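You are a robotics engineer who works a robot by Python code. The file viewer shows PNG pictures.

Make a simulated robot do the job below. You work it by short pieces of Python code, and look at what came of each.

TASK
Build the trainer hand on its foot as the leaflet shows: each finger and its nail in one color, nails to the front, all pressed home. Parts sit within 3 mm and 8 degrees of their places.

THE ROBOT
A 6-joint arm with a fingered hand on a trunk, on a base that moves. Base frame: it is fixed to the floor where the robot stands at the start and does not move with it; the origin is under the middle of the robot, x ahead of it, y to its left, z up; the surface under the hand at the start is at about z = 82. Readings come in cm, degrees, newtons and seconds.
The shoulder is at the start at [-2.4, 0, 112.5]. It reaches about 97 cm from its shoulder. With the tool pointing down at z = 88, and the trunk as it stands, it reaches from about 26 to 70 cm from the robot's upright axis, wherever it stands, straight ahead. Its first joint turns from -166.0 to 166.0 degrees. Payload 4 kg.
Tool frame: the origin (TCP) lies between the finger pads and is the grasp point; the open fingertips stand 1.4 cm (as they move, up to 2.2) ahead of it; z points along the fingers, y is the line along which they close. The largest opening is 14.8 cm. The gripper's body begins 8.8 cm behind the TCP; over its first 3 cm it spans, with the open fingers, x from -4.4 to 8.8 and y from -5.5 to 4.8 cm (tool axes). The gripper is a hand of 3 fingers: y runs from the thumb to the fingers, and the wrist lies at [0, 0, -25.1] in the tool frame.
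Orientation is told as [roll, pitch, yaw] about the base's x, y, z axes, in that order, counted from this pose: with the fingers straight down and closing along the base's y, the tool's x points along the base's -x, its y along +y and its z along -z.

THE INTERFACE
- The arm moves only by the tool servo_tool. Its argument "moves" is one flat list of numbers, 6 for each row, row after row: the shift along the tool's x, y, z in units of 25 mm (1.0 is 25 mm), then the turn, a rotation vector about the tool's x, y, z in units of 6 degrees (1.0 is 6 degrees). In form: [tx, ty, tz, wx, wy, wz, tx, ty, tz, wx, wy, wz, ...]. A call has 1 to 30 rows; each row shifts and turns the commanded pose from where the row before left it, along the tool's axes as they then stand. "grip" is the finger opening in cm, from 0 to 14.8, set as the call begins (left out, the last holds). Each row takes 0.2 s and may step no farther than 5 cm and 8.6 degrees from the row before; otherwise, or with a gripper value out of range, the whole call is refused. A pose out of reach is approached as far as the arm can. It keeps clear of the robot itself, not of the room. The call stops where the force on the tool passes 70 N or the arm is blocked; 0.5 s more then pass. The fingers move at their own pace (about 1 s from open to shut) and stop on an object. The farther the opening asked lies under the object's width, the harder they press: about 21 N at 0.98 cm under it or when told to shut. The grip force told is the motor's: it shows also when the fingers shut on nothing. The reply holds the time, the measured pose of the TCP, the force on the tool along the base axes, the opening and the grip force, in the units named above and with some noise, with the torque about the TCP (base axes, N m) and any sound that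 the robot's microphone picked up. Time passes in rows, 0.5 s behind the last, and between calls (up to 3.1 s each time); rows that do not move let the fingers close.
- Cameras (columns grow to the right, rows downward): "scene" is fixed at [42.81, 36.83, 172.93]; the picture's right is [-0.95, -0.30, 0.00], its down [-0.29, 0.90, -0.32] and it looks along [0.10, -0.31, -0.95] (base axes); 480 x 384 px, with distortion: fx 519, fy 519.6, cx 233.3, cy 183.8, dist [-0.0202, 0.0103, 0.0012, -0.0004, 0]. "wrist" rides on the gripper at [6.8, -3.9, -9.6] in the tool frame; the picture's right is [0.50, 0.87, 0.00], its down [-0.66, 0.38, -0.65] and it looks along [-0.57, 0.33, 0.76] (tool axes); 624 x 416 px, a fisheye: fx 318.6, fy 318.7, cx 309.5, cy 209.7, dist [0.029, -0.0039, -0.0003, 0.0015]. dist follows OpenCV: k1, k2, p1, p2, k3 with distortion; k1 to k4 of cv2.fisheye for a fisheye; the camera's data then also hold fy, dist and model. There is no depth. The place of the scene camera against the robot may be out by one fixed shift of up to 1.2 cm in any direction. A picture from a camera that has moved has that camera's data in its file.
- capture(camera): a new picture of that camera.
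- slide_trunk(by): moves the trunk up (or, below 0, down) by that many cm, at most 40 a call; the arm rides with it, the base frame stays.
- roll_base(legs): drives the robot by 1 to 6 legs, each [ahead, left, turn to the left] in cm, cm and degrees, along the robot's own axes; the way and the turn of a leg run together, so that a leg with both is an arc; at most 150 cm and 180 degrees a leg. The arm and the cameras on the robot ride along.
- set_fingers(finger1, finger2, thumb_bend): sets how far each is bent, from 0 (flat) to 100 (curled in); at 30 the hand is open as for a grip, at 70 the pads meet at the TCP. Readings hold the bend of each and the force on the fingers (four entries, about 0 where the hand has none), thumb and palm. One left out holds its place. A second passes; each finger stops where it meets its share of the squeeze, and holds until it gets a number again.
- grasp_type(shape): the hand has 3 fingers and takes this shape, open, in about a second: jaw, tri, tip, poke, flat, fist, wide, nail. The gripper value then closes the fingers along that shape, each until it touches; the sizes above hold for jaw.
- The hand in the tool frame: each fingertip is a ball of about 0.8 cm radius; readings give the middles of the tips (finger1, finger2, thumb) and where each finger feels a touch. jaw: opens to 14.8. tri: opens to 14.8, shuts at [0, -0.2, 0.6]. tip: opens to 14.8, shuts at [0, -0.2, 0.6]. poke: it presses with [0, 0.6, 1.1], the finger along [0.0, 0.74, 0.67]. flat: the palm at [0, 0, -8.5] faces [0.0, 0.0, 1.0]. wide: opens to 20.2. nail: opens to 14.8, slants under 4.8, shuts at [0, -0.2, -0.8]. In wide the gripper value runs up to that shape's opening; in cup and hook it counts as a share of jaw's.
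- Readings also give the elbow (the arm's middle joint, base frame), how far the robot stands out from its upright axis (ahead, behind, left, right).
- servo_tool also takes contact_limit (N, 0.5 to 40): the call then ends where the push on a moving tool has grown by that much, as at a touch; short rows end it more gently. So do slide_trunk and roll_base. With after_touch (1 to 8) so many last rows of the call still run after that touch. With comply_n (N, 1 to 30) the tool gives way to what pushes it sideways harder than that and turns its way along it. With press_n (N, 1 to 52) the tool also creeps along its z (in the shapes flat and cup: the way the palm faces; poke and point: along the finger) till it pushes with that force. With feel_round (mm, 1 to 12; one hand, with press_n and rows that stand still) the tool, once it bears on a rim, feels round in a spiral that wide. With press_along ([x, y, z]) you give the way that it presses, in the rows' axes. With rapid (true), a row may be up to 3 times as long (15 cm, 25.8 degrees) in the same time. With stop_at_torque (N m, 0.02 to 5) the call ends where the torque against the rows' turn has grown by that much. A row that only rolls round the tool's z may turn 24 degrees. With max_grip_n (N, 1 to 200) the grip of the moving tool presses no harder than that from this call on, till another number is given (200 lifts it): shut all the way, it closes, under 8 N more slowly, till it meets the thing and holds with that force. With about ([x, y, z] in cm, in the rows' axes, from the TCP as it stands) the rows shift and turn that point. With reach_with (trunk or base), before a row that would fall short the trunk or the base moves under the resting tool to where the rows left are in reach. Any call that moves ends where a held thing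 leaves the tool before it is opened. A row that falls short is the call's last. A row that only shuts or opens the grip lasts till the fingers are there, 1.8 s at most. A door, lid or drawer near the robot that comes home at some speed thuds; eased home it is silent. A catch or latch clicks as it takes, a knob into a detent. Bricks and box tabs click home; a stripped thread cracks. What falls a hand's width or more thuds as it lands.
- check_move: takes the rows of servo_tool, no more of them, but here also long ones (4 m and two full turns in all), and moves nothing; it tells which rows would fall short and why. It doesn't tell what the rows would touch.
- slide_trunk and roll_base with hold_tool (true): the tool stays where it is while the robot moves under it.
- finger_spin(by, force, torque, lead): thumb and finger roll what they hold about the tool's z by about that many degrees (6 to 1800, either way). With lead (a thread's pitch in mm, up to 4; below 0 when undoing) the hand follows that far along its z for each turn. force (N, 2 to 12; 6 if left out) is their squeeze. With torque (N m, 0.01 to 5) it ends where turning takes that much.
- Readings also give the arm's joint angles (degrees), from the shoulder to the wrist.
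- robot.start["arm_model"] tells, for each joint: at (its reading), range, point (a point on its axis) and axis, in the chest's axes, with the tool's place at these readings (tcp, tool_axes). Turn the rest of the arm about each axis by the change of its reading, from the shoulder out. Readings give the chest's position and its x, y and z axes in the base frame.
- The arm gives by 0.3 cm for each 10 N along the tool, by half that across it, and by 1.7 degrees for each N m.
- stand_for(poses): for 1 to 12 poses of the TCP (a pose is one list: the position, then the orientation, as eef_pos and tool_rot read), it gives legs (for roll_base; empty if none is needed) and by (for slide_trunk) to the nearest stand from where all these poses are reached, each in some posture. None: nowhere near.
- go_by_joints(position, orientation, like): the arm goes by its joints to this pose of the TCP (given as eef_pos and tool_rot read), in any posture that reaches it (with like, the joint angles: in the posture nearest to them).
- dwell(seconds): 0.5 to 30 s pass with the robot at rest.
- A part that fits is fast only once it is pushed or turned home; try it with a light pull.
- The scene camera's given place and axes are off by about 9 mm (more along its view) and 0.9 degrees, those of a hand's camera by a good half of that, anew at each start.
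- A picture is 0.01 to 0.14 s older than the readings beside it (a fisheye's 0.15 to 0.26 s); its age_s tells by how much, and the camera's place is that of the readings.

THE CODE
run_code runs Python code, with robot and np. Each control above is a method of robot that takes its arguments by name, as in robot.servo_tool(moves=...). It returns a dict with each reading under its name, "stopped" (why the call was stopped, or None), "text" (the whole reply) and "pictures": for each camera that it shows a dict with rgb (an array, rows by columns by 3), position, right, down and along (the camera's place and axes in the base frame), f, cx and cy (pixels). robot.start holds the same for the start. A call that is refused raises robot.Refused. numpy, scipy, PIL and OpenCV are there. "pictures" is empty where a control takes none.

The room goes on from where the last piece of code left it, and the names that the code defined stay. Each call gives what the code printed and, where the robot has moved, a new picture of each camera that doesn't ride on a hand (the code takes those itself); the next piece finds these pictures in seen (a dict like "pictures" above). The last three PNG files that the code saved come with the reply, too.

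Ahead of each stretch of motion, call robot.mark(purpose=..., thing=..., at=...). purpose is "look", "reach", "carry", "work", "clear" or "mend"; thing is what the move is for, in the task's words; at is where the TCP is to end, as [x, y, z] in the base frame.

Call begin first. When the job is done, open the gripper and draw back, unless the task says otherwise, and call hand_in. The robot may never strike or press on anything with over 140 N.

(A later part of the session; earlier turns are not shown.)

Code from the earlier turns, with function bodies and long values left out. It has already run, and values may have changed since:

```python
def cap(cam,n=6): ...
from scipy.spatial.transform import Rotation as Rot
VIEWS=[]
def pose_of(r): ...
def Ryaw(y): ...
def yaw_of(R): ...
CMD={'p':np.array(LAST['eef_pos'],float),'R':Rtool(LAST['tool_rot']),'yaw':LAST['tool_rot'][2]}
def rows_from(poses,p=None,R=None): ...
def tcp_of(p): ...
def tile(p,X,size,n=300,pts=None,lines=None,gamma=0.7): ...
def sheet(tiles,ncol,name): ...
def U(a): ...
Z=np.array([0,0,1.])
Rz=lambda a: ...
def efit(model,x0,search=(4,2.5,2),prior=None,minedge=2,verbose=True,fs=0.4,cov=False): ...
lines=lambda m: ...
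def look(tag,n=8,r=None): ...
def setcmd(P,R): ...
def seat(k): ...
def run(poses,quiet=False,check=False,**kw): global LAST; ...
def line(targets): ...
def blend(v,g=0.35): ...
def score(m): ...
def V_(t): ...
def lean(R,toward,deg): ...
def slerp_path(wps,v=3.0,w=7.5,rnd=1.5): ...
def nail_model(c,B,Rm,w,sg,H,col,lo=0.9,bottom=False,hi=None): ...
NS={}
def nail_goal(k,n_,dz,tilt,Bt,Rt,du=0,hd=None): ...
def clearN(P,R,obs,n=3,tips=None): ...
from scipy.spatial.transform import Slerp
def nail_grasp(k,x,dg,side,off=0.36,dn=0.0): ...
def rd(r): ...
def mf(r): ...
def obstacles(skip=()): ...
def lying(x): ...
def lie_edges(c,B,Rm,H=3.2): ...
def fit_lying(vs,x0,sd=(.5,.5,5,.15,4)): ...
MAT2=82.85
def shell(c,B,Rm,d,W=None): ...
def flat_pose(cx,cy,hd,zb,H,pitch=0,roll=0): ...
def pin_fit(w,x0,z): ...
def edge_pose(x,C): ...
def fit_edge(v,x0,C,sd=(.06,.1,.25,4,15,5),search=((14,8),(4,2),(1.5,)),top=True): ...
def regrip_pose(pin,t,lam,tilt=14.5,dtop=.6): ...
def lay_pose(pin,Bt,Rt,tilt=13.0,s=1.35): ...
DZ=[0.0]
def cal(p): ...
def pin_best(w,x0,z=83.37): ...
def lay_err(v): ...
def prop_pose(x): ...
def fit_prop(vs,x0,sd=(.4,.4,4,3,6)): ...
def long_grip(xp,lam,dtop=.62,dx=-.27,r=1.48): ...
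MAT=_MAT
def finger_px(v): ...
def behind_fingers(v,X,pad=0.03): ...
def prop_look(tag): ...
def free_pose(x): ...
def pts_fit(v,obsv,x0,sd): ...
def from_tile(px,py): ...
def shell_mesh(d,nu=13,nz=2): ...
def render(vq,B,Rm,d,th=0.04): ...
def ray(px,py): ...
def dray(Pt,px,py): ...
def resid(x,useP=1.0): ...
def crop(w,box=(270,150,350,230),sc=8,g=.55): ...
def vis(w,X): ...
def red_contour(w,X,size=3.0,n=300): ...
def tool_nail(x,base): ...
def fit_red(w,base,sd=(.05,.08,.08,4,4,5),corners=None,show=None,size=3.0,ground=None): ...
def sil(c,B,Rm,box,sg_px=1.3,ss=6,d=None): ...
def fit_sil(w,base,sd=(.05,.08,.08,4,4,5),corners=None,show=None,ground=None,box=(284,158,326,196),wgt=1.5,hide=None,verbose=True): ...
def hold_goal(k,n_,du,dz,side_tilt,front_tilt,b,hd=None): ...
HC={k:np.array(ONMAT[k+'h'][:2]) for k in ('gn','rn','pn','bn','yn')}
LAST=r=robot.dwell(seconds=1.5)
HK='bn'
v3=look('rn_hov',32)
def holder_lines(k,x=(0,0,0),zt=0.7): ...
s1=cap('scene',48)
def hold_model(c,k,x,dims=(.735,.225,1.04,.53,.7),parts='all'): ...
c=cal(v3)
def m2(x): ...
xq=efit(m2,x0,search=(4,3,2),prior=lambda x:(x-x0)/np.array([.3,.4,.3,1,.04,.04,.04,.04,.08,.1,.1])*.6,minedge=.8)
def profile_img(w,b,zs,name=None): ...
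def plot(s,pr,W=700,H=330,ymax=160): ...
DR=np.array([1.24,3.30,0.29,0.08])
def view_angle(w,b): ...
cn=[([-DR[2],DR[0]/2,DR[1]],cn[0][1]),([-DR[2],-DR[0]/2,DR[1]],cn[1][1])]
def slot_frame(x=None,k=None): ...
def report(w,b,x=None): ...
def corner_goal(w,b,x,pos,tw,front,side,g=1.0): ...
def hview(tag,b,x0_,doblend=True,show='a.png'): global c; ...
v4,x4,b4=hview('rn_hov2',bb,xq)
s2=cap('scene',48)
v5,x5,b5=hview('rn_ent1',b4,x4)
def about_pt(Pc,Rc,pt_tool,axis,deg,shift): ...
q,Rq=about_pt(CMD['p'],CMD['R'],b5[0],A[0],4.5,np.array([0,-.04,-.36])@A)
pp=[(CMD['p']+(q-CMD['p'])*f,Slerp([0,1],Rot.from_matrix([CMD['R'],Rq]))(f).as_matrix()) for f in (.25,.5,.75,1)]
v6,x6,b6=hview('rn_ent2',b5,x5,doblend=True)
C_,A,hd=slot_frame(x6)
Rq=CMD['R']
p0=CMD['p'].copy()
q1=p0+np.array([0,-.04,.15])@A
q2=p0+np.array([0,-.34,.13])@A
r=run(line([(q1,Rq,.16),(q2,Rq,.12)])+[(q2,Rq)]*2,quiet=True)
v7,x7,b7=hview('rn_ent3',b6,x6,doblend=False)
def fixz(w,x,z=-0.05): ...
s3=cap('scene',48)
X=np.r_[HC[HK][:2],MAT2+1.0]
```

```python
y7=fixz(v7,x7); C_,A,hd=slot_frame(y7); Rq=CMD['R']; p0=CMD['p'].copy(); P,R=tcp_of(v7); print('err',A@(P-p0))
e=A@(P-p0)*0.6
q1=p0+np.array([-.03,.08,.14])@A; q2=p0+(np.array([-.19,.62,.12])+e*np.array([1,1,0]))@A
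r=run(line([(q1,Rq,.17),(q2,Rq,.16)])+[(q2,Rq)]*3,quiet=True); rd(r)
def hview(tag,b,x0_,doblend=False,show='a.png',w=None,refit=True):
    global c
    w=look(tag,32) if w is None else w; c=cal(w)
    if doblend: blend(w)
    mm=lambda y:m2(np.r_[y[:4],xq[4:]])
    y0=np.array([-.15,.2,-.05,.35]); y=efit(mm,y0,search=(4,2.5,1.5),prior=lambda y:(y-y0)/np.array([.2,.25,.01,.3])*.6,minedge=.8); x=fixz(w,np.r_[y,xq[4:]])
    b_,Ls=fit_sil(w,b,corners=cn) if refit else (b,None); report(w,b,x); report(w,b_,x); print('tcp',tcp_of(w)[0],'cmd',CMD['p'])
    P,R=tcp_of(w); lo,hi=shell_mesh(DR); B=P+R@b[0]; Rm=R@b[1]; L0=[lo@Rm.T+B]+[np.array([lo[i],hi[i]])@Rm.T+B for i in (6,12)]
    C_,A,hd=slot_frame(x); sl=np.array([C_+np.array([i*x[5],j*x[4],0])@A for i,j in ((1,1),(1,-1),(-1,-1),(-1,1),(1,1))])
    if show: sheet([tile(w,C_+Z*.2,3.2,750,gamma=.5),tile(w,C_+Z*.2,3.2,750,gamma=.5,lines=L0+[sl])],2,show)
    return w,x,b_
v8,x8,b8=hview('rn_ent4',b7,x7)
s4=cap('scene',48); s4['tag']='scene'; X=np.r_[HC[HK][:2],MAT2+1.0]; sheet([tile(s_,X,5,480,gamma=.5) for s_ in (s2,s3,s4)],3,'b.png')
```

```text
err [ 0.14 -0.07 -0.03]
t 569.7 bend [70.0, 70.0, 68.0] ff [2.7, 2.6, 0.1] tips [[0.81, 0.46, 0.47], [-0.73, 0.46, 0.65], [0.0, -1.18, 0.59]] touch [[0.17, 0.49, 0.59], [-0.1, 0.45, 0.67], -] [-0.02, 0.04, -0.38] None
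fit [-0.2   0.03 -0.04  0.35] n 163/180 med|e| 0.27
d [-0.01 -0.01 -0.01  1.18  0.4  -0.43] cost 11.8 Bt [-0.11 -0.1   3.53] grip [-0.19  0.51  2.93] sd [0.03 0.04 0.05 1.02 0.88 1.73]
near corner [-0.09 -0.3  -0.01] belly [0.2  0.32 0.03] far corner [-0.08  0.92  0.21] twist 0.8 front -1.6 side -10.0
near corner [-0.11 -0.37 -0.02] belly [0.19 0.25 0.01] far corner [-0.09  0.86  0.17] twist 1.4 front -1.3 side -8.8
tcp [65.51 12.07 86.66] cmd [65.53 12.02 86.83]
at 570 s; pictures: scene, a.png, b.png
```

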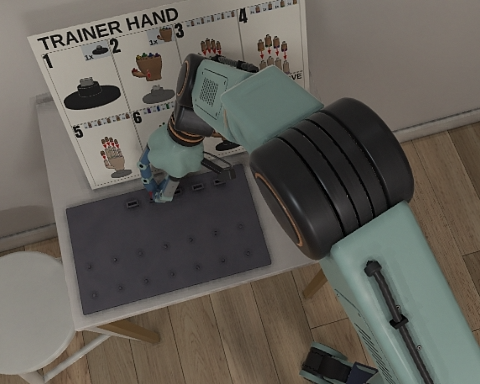

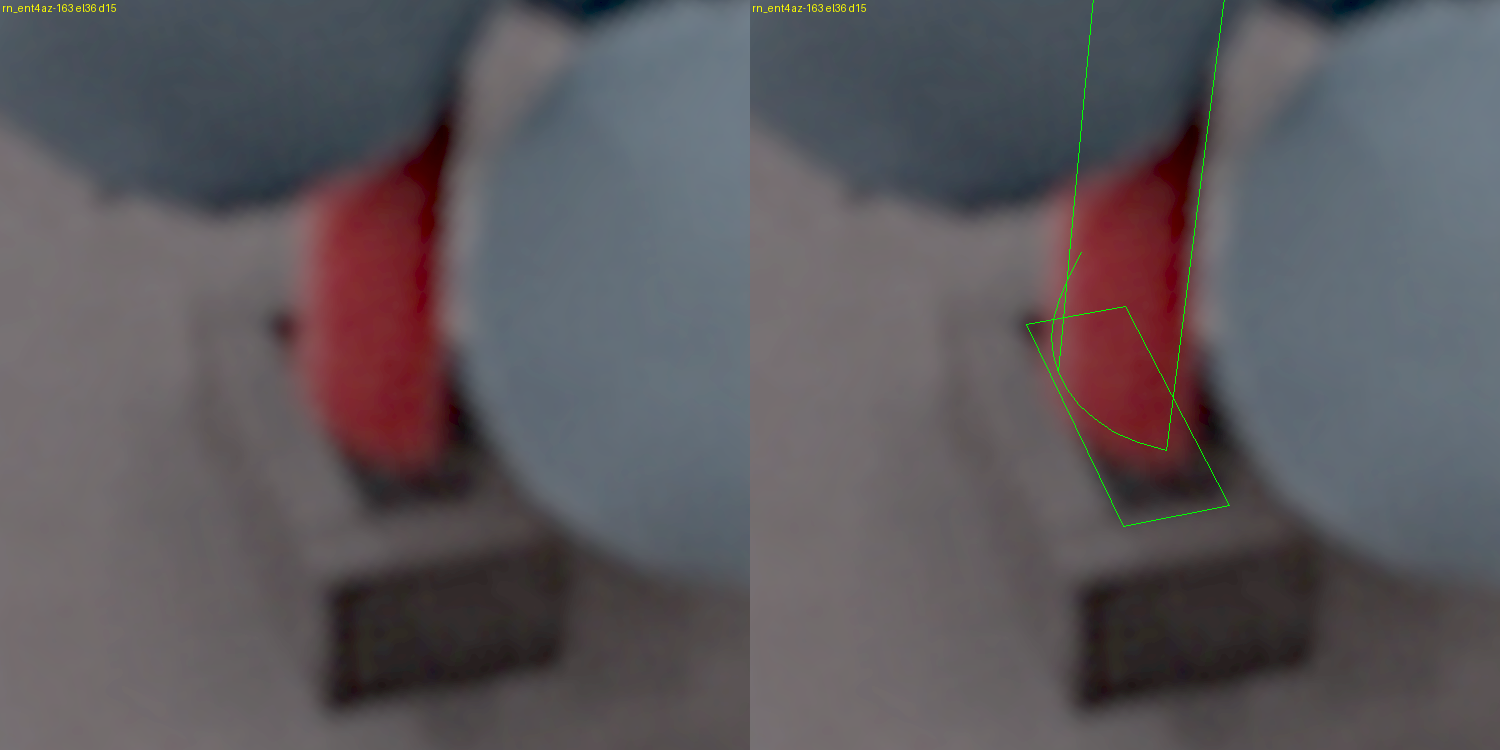

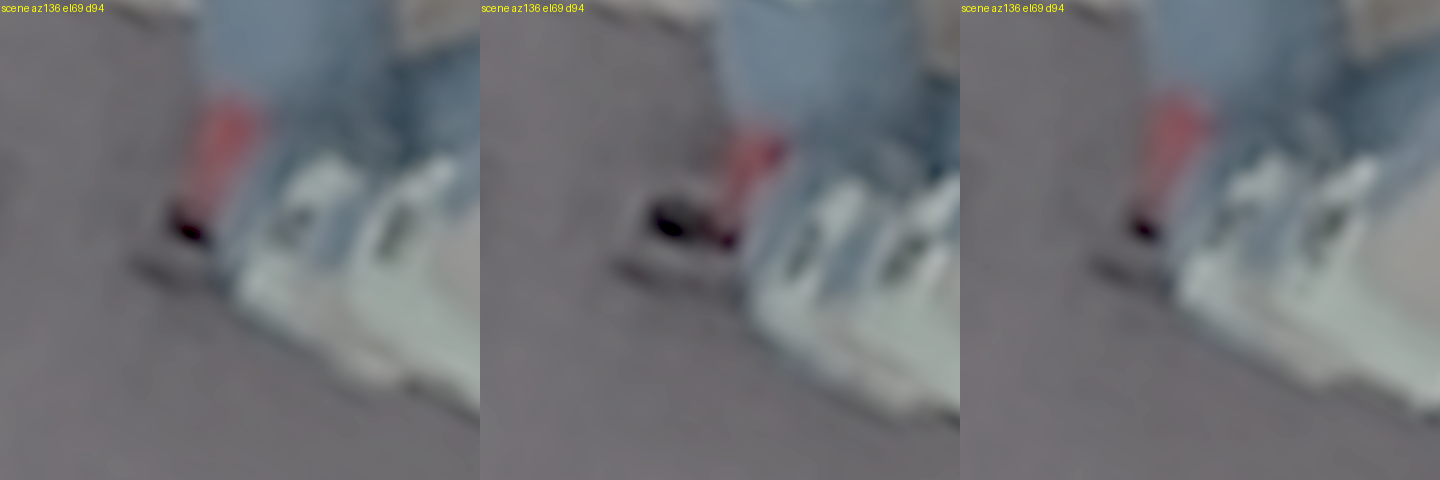

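```python
C_,A,hd=slot_frame(x8); Rq=CMD['R']; p0=CMD['p'].copy()
q1=p0+np.array([-.10,-.08,-.06])@A; q2=p0+np.array([-.11,-.12,-.5])@A
r=run([(q1,Rq)]*2+line([(q1,Rq,1),(q2,Rq,.09)])[1:]+[(q2,Rq)]*2,contact_limit=2.2); rd(r)
v9,x9,b9=hview('rn_ent5',b8,x8)
sheet([crop(v8,(275,145,355,245)),crop(v9,(275,145,355,245))],2,'b.png')
```

```text
t 571.7 [65.5, 11.77, 86.36] [29.5, 0.8, -36.3] F [0.3, -0.5, 0.0] open 0.31 ff [2.7, 2.6, 0.0]  | mean force: [0.26, -0.14, 0.22] | touch: [[0.19, 0.47, 0.54], [-0.14, 0.5, 0.58], -]
t 571.7 bend [70.0, 70.0, 68.0] ff [2.7, 2.6, 0.0] tips [[0.81, 0.46, 0.47], [-0.73, 0.46, 0.65], [0.0, -1.18, 0.59]] touch [[0.19, 0.47, 0.54], [-0.14, 0.5, 0.58], -] [0.26, -0.14, 0.22] None
fit [-0.28  0.09 -0.04  0.28] n 161/180 med|e| 0.40
d [-0.01  0.   -0.   -3.24 -1.63 -2.1 ] cost 14.3 Bt [-0.22  0.08  3.55] grip [-0.19  0.51  2.92] sd [0.03 0.04 0.05 1.07 0.95 2.19]
near corner [-0.19 -0.55 -0.35] belly [ 0.11  0.06 -0.32] far corner [-0.17  0.67 -0.15] twist 1.5 front -1.3 side -8.9
near corner [-0.25 -0.36 -0.31] belly [ 0.07  0.25 -0.25] far corner [-0.2   0.85 -0.04] twist 2.5 front -0.0 side -12.8
tcp [65.49 11.86 86.33] cmd [65.49 11.86 86.33]
at 572 s; pictures: scene, a.png, b.png
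```

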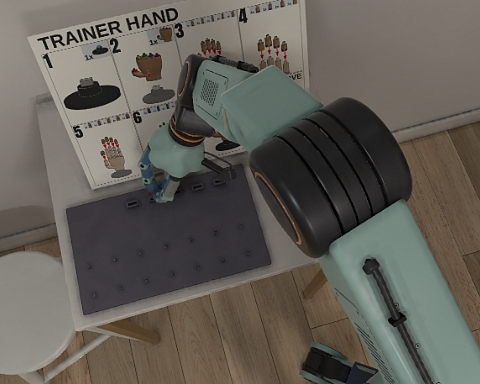

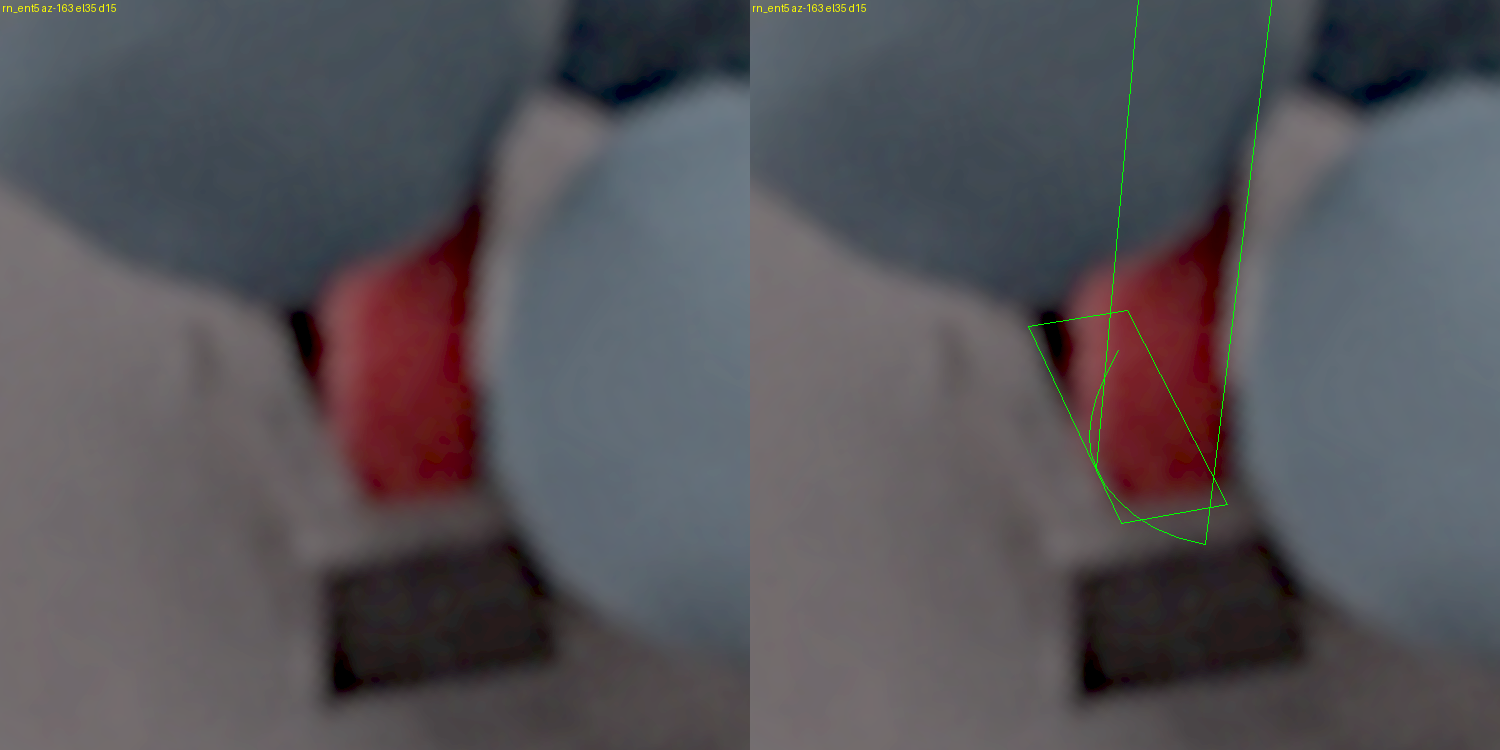

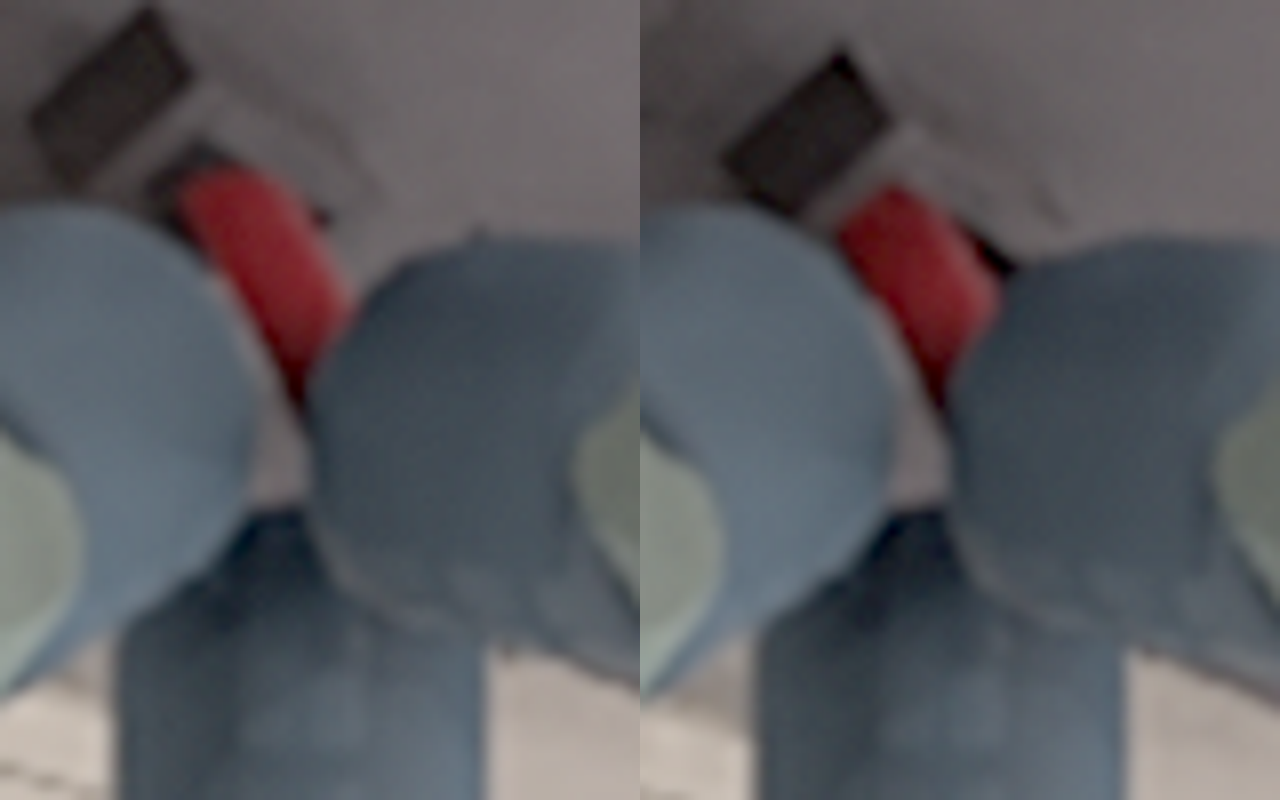

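```python
C_,A,hd=slot_frame(x9)
q,Rq=about_pt(CMD['p'],CMD['R'],b8[0],A[0],8,np.array([.02,-.02,-.42])@A); print(q-CMD['p'])
pp=[(CMD['p']+(q-CMD['p'])*f,Slerp([0,1],Rot.from_matrix([CMD['R'],Rq]))(f).as_matrix()) for f in (.17,.33,.5,.67,.83,1)]
r=run(pp+[(q,Rq)]*2,contact_limit=2.2); rd(r)
v10,x10,b10=hview('rn_ent6',b8,x9,refit=False)
sheet([crop(v9,(275,145,355,245)),crop(v10,(275,145,355,245))],2,'b.png')
```

```text
[ 0.35  0.25 -0.24]
t 573.5 [65.82, 12.13, 85.97] [21.7, 3.4, -36.7] F [-0.1, 0.2, 0.0] open 0.3 ff [2.7, 2.6, 0.0]  | mean force: [0.18, -0.35, -0.3] | touch: [[0.17, 0.46, 0.6], [-0.14, 0.55, 0.58], -]
t 573.5 bend [70.0, 70.0, 68.0] ff [2.7, 2.6, 0.0] tips [[0.81, 0.46, 0.47], [-0.73, 0.46, 0.65], [0.0, -1.18, 0.59]] touch [[0.17, 0.46, 0.6], [-0.14, 0.55, 0.58], -] [0.18, -0.35, -0.3] None
fit [-0.11  0.06 -0.04  0.36] n 160/180 med|e| 0.31
near corner [-0.28 -0.52 -0.72] belly [ 0.02  0.09 -0.79] far corner [-0.26  0.72 -0.71] twist 1.1 front -1.3 side -0.8
near corner [-0.28 -0.52 -0.72] belly [ 0.02  0.09 -0.79] far corner [-0.26  0.72 -0.71] twist 1.1 front -1.3 side -0.8
tcp [65.82 12.18 86.06] cmd [65.85 12.11 86.09]
at 574 s; pictures: scene, a.png, b.png
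```

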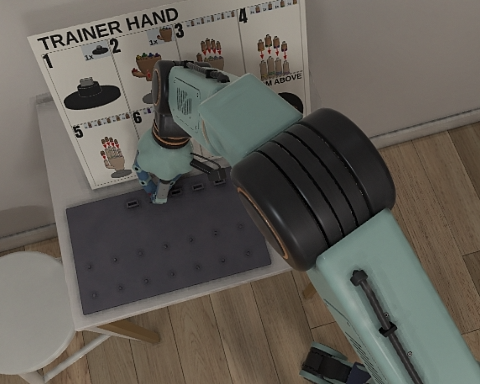

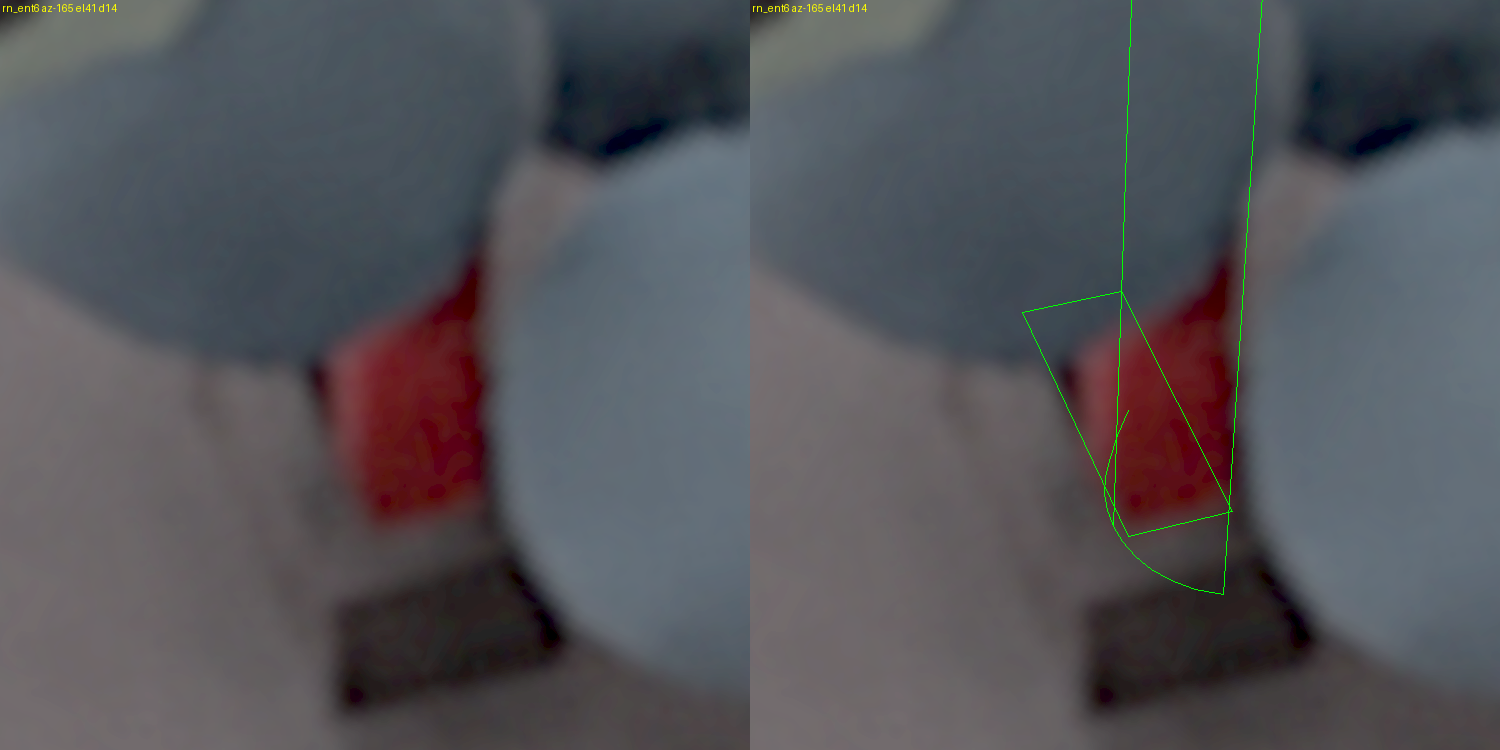

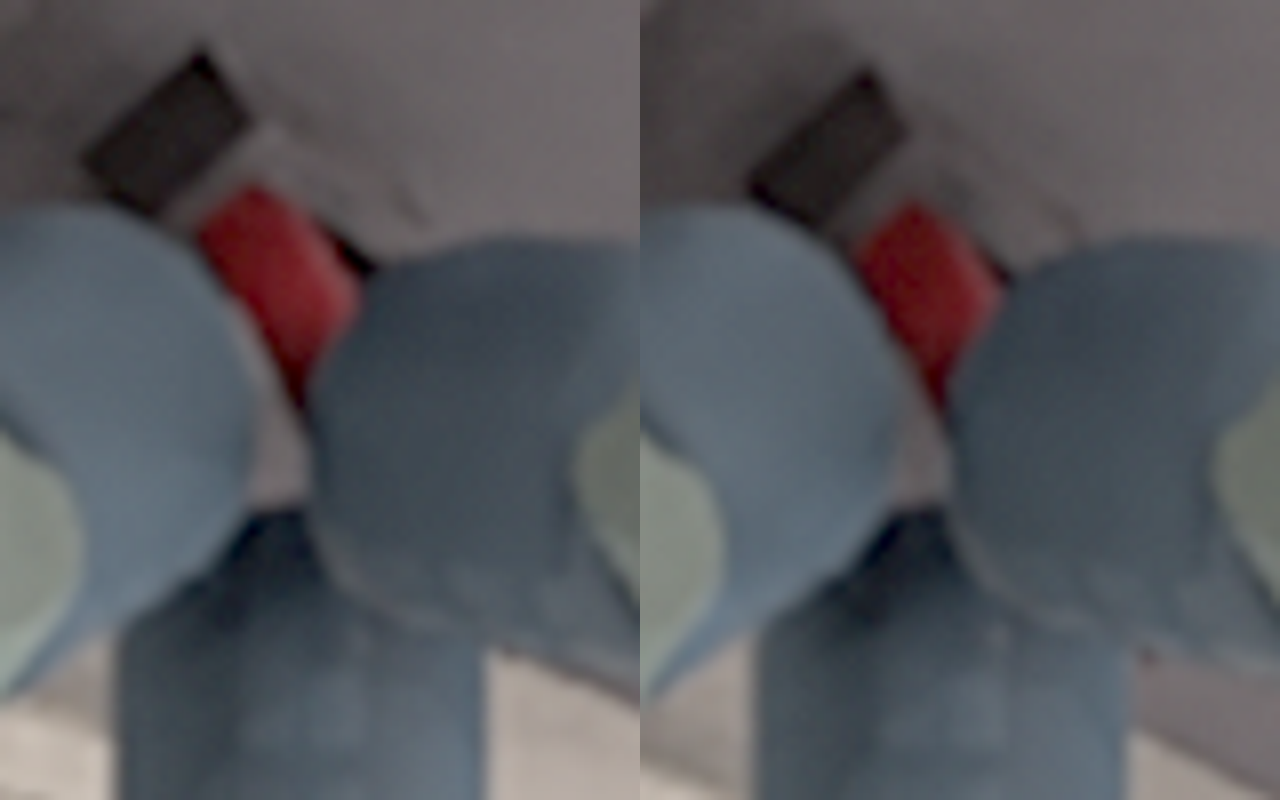

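```python
for t in ['gn_pre','gn_at','yn_at','rn_scoop','rn_laid0','rn_prop','rn_prop2','rn_prop3','rn_prop4','rn_prop5']:
    r=V_(t)['read']; print(t,r.get('shape'),r['opening'],r.get('bend'),r['fingertips'])
print({k:seat(k) for k in 'rygbp'}, NS['rn'])
obs=obstacles(); print({k:np.round(v,2) for k,v in obs.items() if k[0]=='N' and k[2]=='1'})
tipsA=np.array([[0.98,0.6,0.6],[-0.75,0.42,0.6],[-0.03,-0.88,0.65]]); tipsO=np.array(V_('yn_at')['read']['fingertips'])
def grip_rel(lean_u,lean_n,dg=.5,H=3.2,dyaw=0):
    """nail foot and axes in the tool frame for a YA grip with the tool leaning toward +u / the front"""
    hd=123; Rg=lean(lean(Ryaw(hd-240+dyaw),hd-90,lean_u),hd,lean_n); Cc=np.array([-.37,-.2,.62]); Cw=Z*(H-dg)+U(hd)*.05; Pg=Cw-Rg@Cc
    return Rg.T@(-Pg),Rg.T@Rz(hd)
for lu in (0,5,10,15):
    for ln_ in (0,5):
        Bt_,Rt_=grip_rel(lu,ln_); Ph,Rh=nail_goal('r',.35,-1.95,3,Bt_,Rt_); print(lu,ln_,Ph,yaw_of(Rh).round(1),clearN(Ph,Rh,obs,5,tips=tipsA),'open',clearN(Ph,Rh,obs,2,tips=tipsO))
```

```text
gn_pre jaw 1.65 [66.0, 65.0, 65.0] [[1.44, 0.85, 0.62], [-1.4, 0.84, 0.6], [-0.01, -1.61, 0.6]]
gn_at jaw 1.65 [66.0, 65.0, 65.0] [[1.44, 0.85, 0.62], [-1.4, 0.84, 0.6], [-0.01, -1.61, 0.6]]
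yn_at jaw 1.65 [65.0, 66.0, 65.0] [[1.4, 0.87, 0.61], [-1.41, 0.76, 0.56], [0.0, -1.54, 0.58]]
rn_scoop nail 0.98 [73.0, 76.0, 60.0] [[1.09, 0.69, -1.0], [-0.39, 0.21, -1.03], [0.05, -1.26, -1.02]]
rn_laid0 nail 2.17 [70.0, 69.0, 57.0] [[1.57, 0.97, -0.74], [-1.72, 0.97, -0.84], [-0.03, -1.97, -0.79]]
rn_prop jaw 14.47 [31.0, 31.0, 31.0] [[6.85, 4.07, 0.67], [-6.97, 4.05, 0.68], [-0.04, -8.08, 0.68]]
rn_prop2 jaw 2.56 [69.0, 69.0, 62.0] [[1.06, 0.65, 0.29], [-1.03, 0.57, 0.3], [-0.01, -2.13, 0.4]]
rn_prop3 jaw 2.06 [65.0, 65.0, 65.0] [[1.57, 0.82, 0.53], [-1.58, 0.9, 0.61], [0.01, -1.77, 0.6]]
rn_prop4 jaw 2.47 [63.0, 63.0, 64.0] [[1.85, 0.94, 0.61], [-1.81, 1.0, 0.65], [0.05, -2.01, 0.59]]
rn_prop5 jaw 2.47 [63.0, 63.0, 64.0] [[1.85, 0.94, 0.61], [-1.81, 1.0, 0.65], [0.05, -2.01, 0.59]]
{'r': array([44.86,  7.3 , 98.08]), 'y': array([ 42.8 ,   5.55, 105.81]), 'g': array([ 41.13,   4.12, 107.  ]), 'b': array([ 39.45,   2.7 , 106.2 ]), 'p': array([ 37.78,   1.27, 104.08])} [ 59.55   8.77 121.67  -0.01  -1.33   1.13   0.18   3.2 ]
{'Ny1': array([ 42.56,   5.84,   0.2 , 107.2 ]), 'Ng1': array([ 40.88,   4.41,   0.2 , 108.35]), 'Nb1': array([ 39.21,   2.99,   0.2 , 107.51]), 'Np1': array([ 37.53,   1.56,   0.2 , 105.02])}
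0 0 [44.8   8.02 99.45] [   2.6   -1.5 -109.6] [('Tr', 0.0), ('Fr', 0.51), ('Fy', 0.52), ('Ng2', 0.6), ('Ng1', 0.72)] open [('Tr', 0.14), ('Fy', 0.58)]
0 5 [44.77  8.06 99.44] [   6.9   -4.  -109.8] [('Tr', 0.06), ('Fy', 0.34), ('Fr', 0.45), ('Ng2', 0.5), ('Ty', 0.52)] open [('Tr', 0.25), ('Fy', 0.44)]
5 0 [44.84  8.05 99.41] [   0.1   -5.8 -109.7] [('Tr', 0.0), ('Fr', 0.52), ('Fy', 0.71), ('Ny2', 1.01), ('Ty', 1.02)] open [('Tr', 0.18), ('Fy', 0.69)]
5 5 [44.81  8.09 99.4 ] [   4.5   -8.3 -110.3] [('Tr', 0.07), ('Fr', 0.45), ('Fy', 0.54), ('Ty', 0.82), ('Ny2', 1.01)] open [('Tr', 0.28), ('Fy', 0.58)]
10 0 [44.88  8.08 99.36] [  -2.4  -10.2 -109.6] [('Tr', 0.0), ('Fr', 0.47), ('Fy', 0.87), ('Ty', 1.18), ('Ny2', 1.3)] open [('Tr', 0.21), ('Fr', 0.7)]
10 5 [44.85  8.11 99.36] [   2.   -12.6 -110.5] [('Tr', 0.07), ('Fr', 0.46), ('Fy', 0.75), ('Ty', 1.06), ('Ny2', 1.25)] open [('Tr', 0.31), ('Fr', 0.69)]
15 0 [44.92  8.11 99.32] [  -5.   -14.5 -109.4] [('Tr', 0.01), ('Fr', 0.34), ('Fy', 0.99), ('Ty', 1.3), ('Ny2', 1.34)] open [('Tr', 0.24), ('Fr', 0.55)]
15 5 [44.89  8.14 99.31] [  -0.5  -17.  -110.6] [('Tr', 0.07), ('Fr', 0.34), ('Fy', 0.96), ('Ty', 1.27), ('Ny2', 1.33)] open [('Tr', 0.34), ('Fr', 0.55)]
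at 574 s; pictures: none, as the robot has not moved
```

```python
NS_rn_old=NS['rn'].copy(); NS['rn']=np.r_[NS['bn'][:3],0,0,1.17,.2,3.2]
def nail_grasp2(x,dg,off=.3,dn=.08,lu=8):
    hd=x[2]; G,yp=nail_grasp('rn',x,dg,1,off=off,dn=dn); R0=Ryaw(yp); R1=lean(R0,hd-90,lu); Cc=np.array([-.3,-.17,.58])
    return G+R0@Cc-R1@Cc,R1
G,RG=nail_grasp2(NS['rn'],.5); pre=G+Z*1.9; print(G,yaw_of(RG),clearN(G,RG,obstacles(),4,tips=tipsO))
p0=CMD['p'].copy(); R0=CMD['R'].copy()
poses=[(p0,R0)]*3+slerp_path([(p0+Z*1.3,R0),(np.r_[(p0[:2]+pre[:2])/2,pre[2]+.7],Slerp([0,1],Rot.from_matrix([R0,RG]))(.35).as_matrix()),(pre,RG)],v=1.0,w=7.5,rnd=.6)
lo,hi=shell_mesh(DR); Rn=Rz(NS['rn'][2]); Bn=np.r_[NS['rn'][:2],MAT2]+U(NS['rn'][2])*.1; NP=np.concatenate([(lo*f+hi*(1-f))@Rn.T+Bn for f in (0,.1,.2,.4)])
print(len(poses),np.round([np.linalg.norm((tipsO@Q.T+q)[:,None]-NP[None],axis=2).min()-.8 for q,Q in poses],2),min((clearN(q,Q,obstacles(),1,tips=tipsO)[0] for q,Q in poses),key=lambda t:t[1]))
print(robot.check_move(moves=rows_from(poses))['text'])
```

```text
[66.54 13.42 86.4 ] [  -4.02   -6.92 -116.87] [('bnh', 1.11), ('ynh', 1.26), ('mat', 1.59), ('pnh', 2.53)]
16 [0.17 0.17 0.17 0.42 0.82 0.87 1.03 1.21 1.28 1.32 1.34 1.34 1.34 1.26 1.16 1.06] ('pnh', 0.73)
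every row is in reach
fingertips at the last pose, as now bent (base frame): [[67.2, 13.9, 87.6], [66.4, 12.6, 87.7], [65.3, 14.0, 87.7]]
at 574 s; pictures: scene
```

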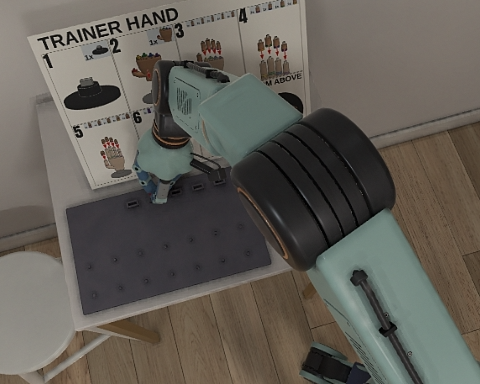

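```python
robot.mark(purpose='mend',thing='red nail',at=(G-Z*.15).tolist())
r=run(poses+[poses[-1]]*2,grip=1.7,max_grip_n=5)
DZ[0]=0
def see_nail2(tag,v=None,x0=None,sd=(.3,.3,2,4,5,.1),doblend=True):
    if v is None:
        v=look(tag,32)
        if doblend: blend(v)
    c=cal(v); N0=NS['rn']; y0=np.r_[N0[:5],N0[7]] if x0 is None else np.array(x0); y=y0.copy()
    un=lambda y:(np.r_[y[:2],MAT],Rz(y[2])@Rot.from_euler('xy',y[3:5],degrees=True).as_matrix())
    for sr in ((8,5),(3,1.5)):
        W=[it[4]*(~behind_fingers(v,it[1],.1)) for it in nail_model(c,*un(y),1.17,.2,y[5],'r')]
        M=lambda y:[it[:4]+(q,) for it,q in zip(nail_model(c,*un(y),1.17,.2,y[5],'r'),W)]
        y=efit(M,y,search=sr,prior=lambda y:(y-y0)/np.array(sd)*.6,minedge=1.2,verbose=False)
    print('seen',y,'score %.0f of %.0f'%(score(M(y)),sum(q.sum() for q in W))); B,Rm=un(y)
    sheet([tile(v,B+Z*1.8,5,700,gamma=.55),tile(v,B+Z*1.8,5,700,gamma=.55,lines=lines(nail_model(c,B,Rm,1.17,.2,y[5],'r')))],2,'a.png')
    return v,np.r_[y[:5],1.17,.2,y[5]]
v,x=see_nail2('rn2_pre')
s5=cap('scene',32); s5['tag']='scene'; sheet([tile(s5,np.r_[HC[HK][:2],MAT2+1.5],8,600,gamma=.5)],1,'b.png')
```

```text
t 577.9 [66.37, 13.37, 88.26] [-3.3, -6.5, -117.1] F [-0.7, -0.2, -0.1] open 1.73 ff [0.1, 0.0, 0.1]  | mean force: [0.14, 0.06, -0.35]
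pose err [-0.2   0.01 -0.08] [-9.2  -0.64 14.98]
seen [ 66.85  13.44 121.     0.73   5.32   3.2 ] score 11 of 38
at 578 s; pictures: scene, a.png, b.png
```

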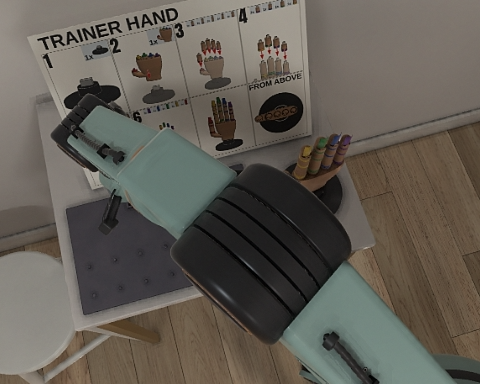

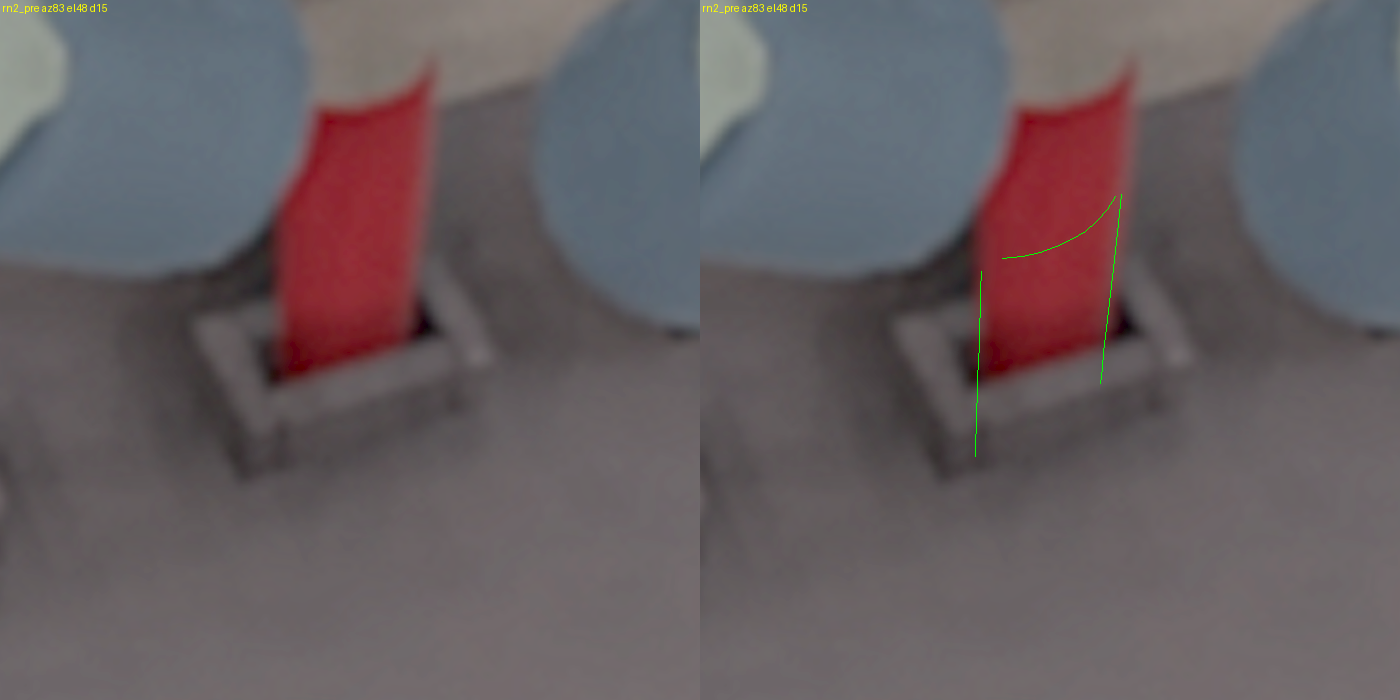

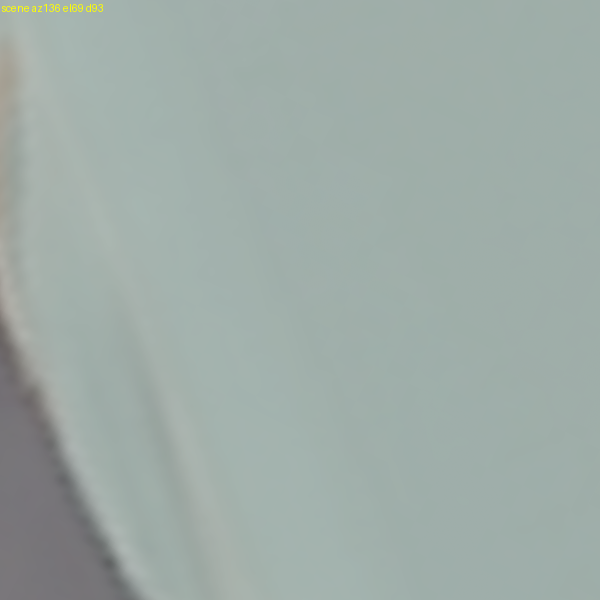

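```python
print(LAST['text'][:500]); print('view',tcp_of(v)[0],yaw_of(tcp_of(v)[1])); print('read',pose_of(LAST)[0],yaw_of(pose_of(LAST)[1])); print('cmd',CMD['p'],yaw_of(CMD['R'])); print(yaw_of(poses[-1][1]),yaw_of(RG))
p=robot.capture(camera='wrist')['pictures']['wrist']; print({k:v_ for k,v_ in p.items() if k!='rgb'})
```

```text
clock: 577.9
eef_pos: [66.37, 13.37, 88.26]
tool_rot: [-3.3, -6.5, -117.1]
contact_force: [-0.7, -0.2, -0.1]
mean force: [0.14, 0.06, -0.35]
ft_torque: [0.02, 0.0, 0.0]
opening: 1.73
grasp_force: 0.1
shape: jaw
bend: [65.0, 65.0, 65.0]
finger forces: [0.1, 0.0, 0.1, 0.0, 0.1, 0.0]
fingertips: [[1.38, 0.77, 0.63], [-1.43, 0.81, 0.64], [0.06, -1.66, 0.58]]
joint angles: [20.4, 42.6, 0.0, 83.1, -4.7, 51.0, 5.9]
elbow: [43.89, 27.75, 133.89]
joints allow a turn about the tool's z of: [160.0, -170.0]
view [66.34 13.43 88.22] [-17.93  -0.59 -95.67]
read [66.37 13.37 88.26] [  -3.3   -6.5 -117.1]
cmd [66.47 13.42 88.27] [-23.86   3.47 -86.91]
[-26.79   6.01 -82.37] [-26.79   6.01 -82.37]
{'position': array([66.92, 22.01, 97.18]), 'right': array([ 0.99,  0.04, -0.11]), 'down': array([ 0.11, -0.71,  0.7 ]), 'along': array([-0.05, -0.71, -0.71]), 'f': 318.6, 'cx': 309.5, 'cy': 209.7, 'fy': 318.7, 'dist': array([ 0.03, -0.  , -0.  ,  0.  ]), 'model': 'fisheye', 'age_s': 0.243}
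at 578 s; pictures: none, as the robot has not moved
```

```python
R0=np.diag([-1.,1,-1]); setcmd(pre,RG); VIEWS.pop()
print(yaw_of(RG))
v,x=see_nail2('rn2_pre')
```

```text
[  -4.02   -6.92 -116.87]
pose err [-0.2   0.01 -0.08] [-0.59  0.45  0.18]
seen [ 66.18  12.94 122.6    3.3   -5.35   3.24] score 28 of 32
at 578 s; pictures: a.png
```

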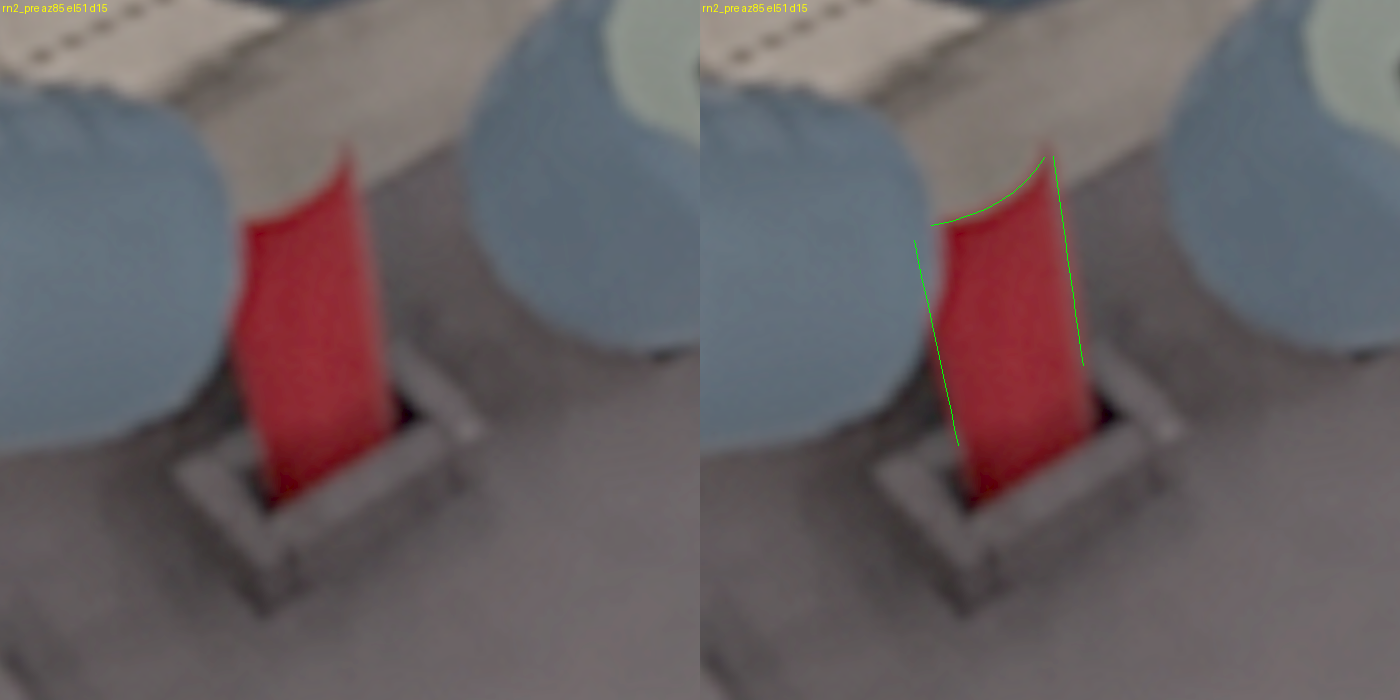

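```python
c=cal(v)
def hold_outline(c,k,x,dims=(.74,.23,1.07,.54,.73)):
    l,w,L,W,h=dims; hd=NS[k][2]+x[3]; a,u=U(hd),U(hd-90); C_=np.r_[HC[k][:2],MAT2+h]+a*x[0]+u*x[1]+Z*x[2]; p=lambda i,j,dz=0:C_+u*i+a*j+Z*dz; seg=lambda A_,B_,n=14:np.linspace(A_,B_,n)
    return [(c,seg(p(-L+.1,W),p(L-.1,W),24),C_,'lum',1.0),(c,seg(p(L,W-.1),p(L,-W+.1)),C_,'lum',1.0),(c,seg(p(-L,W-.1),p(-L,-W+.3)),C_,'lum',1.0),
            (c,seg(p(-l+.1,w),p(l-.1,w),20),C_,'-r' if 0 else 'dark',1.0),(c,seg(p(l,w-.05),p(l,-w+.05),8),C_,'dark',1.0),(c,seg(p(-l,w-.05),p(-l,-.05),6),C_,'dark',1.0)]
xo=efit(lambda y:hold_outline(c,'bn',np.r_[y[:2],.32,y[2]]),[0,0,.3],search=(5,3,2),prior=lambda y:y/np.array([.4,.4,1.0])*.6,minedge=.8)
hd=NS['bn'][2]+xo[2]; Ch=np.r_[HC['bn'][:2],MAT]+U(hd)*xo[0]+U(hd-90)*xo[1]; print(Ch)
for t0 in ((0,-10),(5,-3)):
    v,x=see_nail2('',v=v,x0=np.r_[(Ch+U(hd)*.03)[:2],hd,t0,3.2],sd=(.06,.06,2,4,8,.03))
    Rm=Rz(x[2])@Rot.from_euler('xy',x[3:5],degrees=True).as_matrix(); print('top',np.r_[x[:2],MAT]+Rm@[0,0,2.6])
B=np.r_[x[:2],MAT]
sheet([tile(v,B+Z*1.8,5,700,gamma=.55),tile(v,B+Z*1.8,5,700,gamma=.55,lines=lines(nail_model(c,B,Rm,1.17,.2,x[7],'r'))+[it[1] for it in hold_outline(c,'bn',np.r_[xo[:2],.32,xo[2]])])],2,'a.png')
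```

```text
fit [-0.16 -0.07 -0.11] n 86/86 med|e| 0.19
[66.31 13.03 83.17]
seen [ 66.19  13.04 122.84   1.55  -7.61   3.2 ] score 28 of 32
top [66.43 12.79 85.75]
seen [ 66.19  13.03 122.68   1.9   -7.27   3.21] score 28 of 32
top [66.44 12.8  85.75]
at 578 s; pictures: a.png
```

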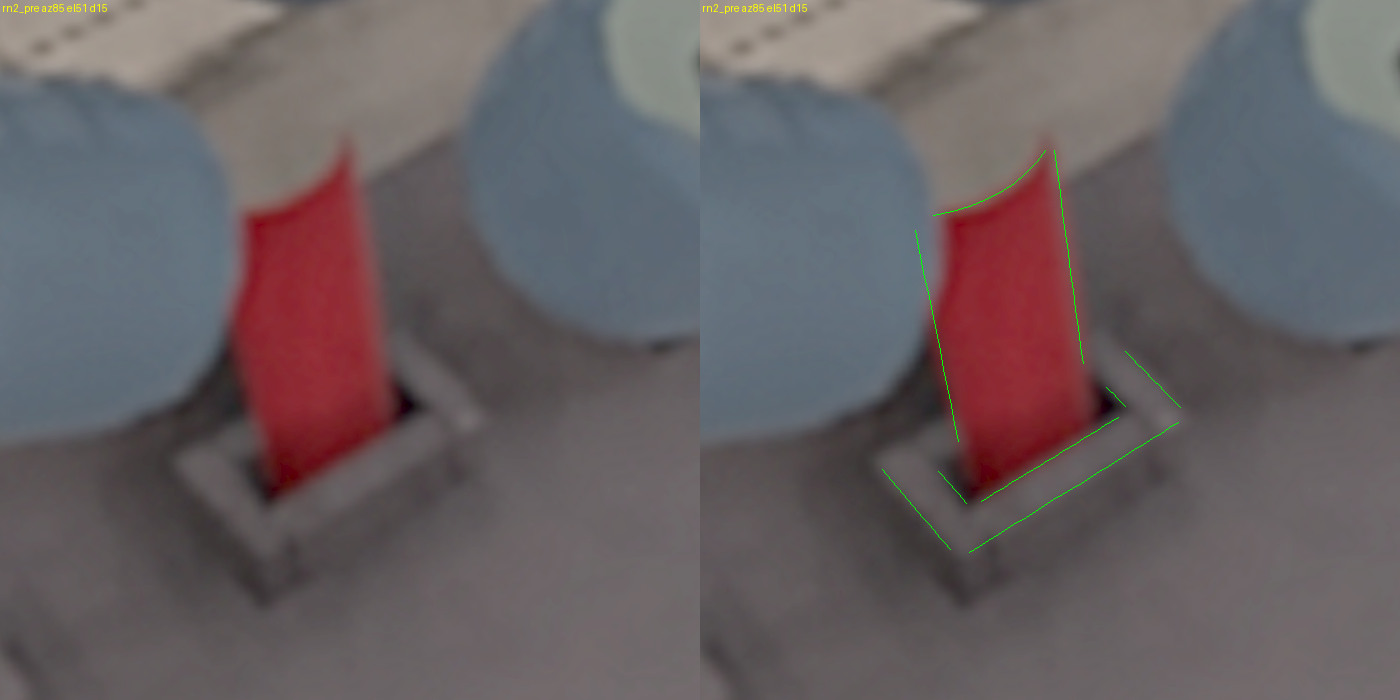

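```python
xs=x.copy(); Rs=Rz(xs[2])@Rot.from_euler('xy',xs[3:5],degrees=True).as_matrix(); Bs=np.r_[xs[:2],MAT2]
lo,hi=shell_mesh(np.array([1.24,3.3,.27,.05])); NP=np.concatenate([(lo*f+hi*(1-f))@Rs.T+Bs for f in (0,.1,.2,.3,.4)])
for ft in (0,-2,-3.5,-5,-7.5):
    xg=xs.copy(); xg[4]=ft; G,RG=nail_grasp2(xg,.62)
    print(ft,G,np.min([np.linalg.norm((tipsO@RG.T+G+Z*dz)[:,None]-NP[None],axis=2).min(1)-.8 for dz in np.arange(-.1,1.5,.1)],0).round(2))
```

```text
0 [66.56 13.3  86.28] [ 0.62 -0.15  0.96]
-2 [66.61 13.23 86.28] [ 0.59 -0.06  0.87]
-3.5 [66.64 13.17 86.27] [0.57 0.01 0.81]
-5 [66.68 13.11 86.27] [0.55 0.07 0.74]
-7.5 [66.74 13.02 86.25] [0.52 0.18 0.63]
at 578 s; pictures: none, as the robot has not moved
```

```python
P,R=tcp_of(v); err=P-CMD['p']
xg=xs.copy(); xg[4]=-7.5; G1,RG=nail_grasp2(xg,.62); xg[4]=-3; G2,_=nail_grasp2(xg,.62)
robot.mark(purpose='reach',thing='red nail',at=G2.tolist())
t1=G1-.6*err; t2=G2-.6*err-Z*.05
r=run(line([(t1+Z*.9,RG,.6),(t1+Z*.15,RG,.4),(t2,RG,.2)])+[(t2,RG)]*2,contact_limit=3)
y0=np.r_[xs[:5],3.2]; v,x=see_nail2('rn2_at',x0=y0,sd=(.1,.1,2,2,5,.03)); P,R=tcp_of(v)
G3,_=nail_grasp2(x,.62); d=G3-P; print('to go (n,u,z)',d@U(123),d@U(33),d[2])
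```

```text
t 579.9 [66.71, 13.28, 86.22] [-3.3, -6.5, -117.0] F [0.0, 0.6, -0.8] open 1.73 ff [0.0, 0.0, 0.0]  | mean force: [0.22, 0.12, 0.2]
pose err [-0.04  0.06  0.  ] [-0.68  0.46 -0.11]
seen [ 66.13  13.02 123.09   2.77  -6.98   3.2 ] score 28 of 38
to go (n,u,z) -0.17332415845192395 -0.0776953598601293 -0.011036555159918748
at 580 s; pictures: scene, a.png
```

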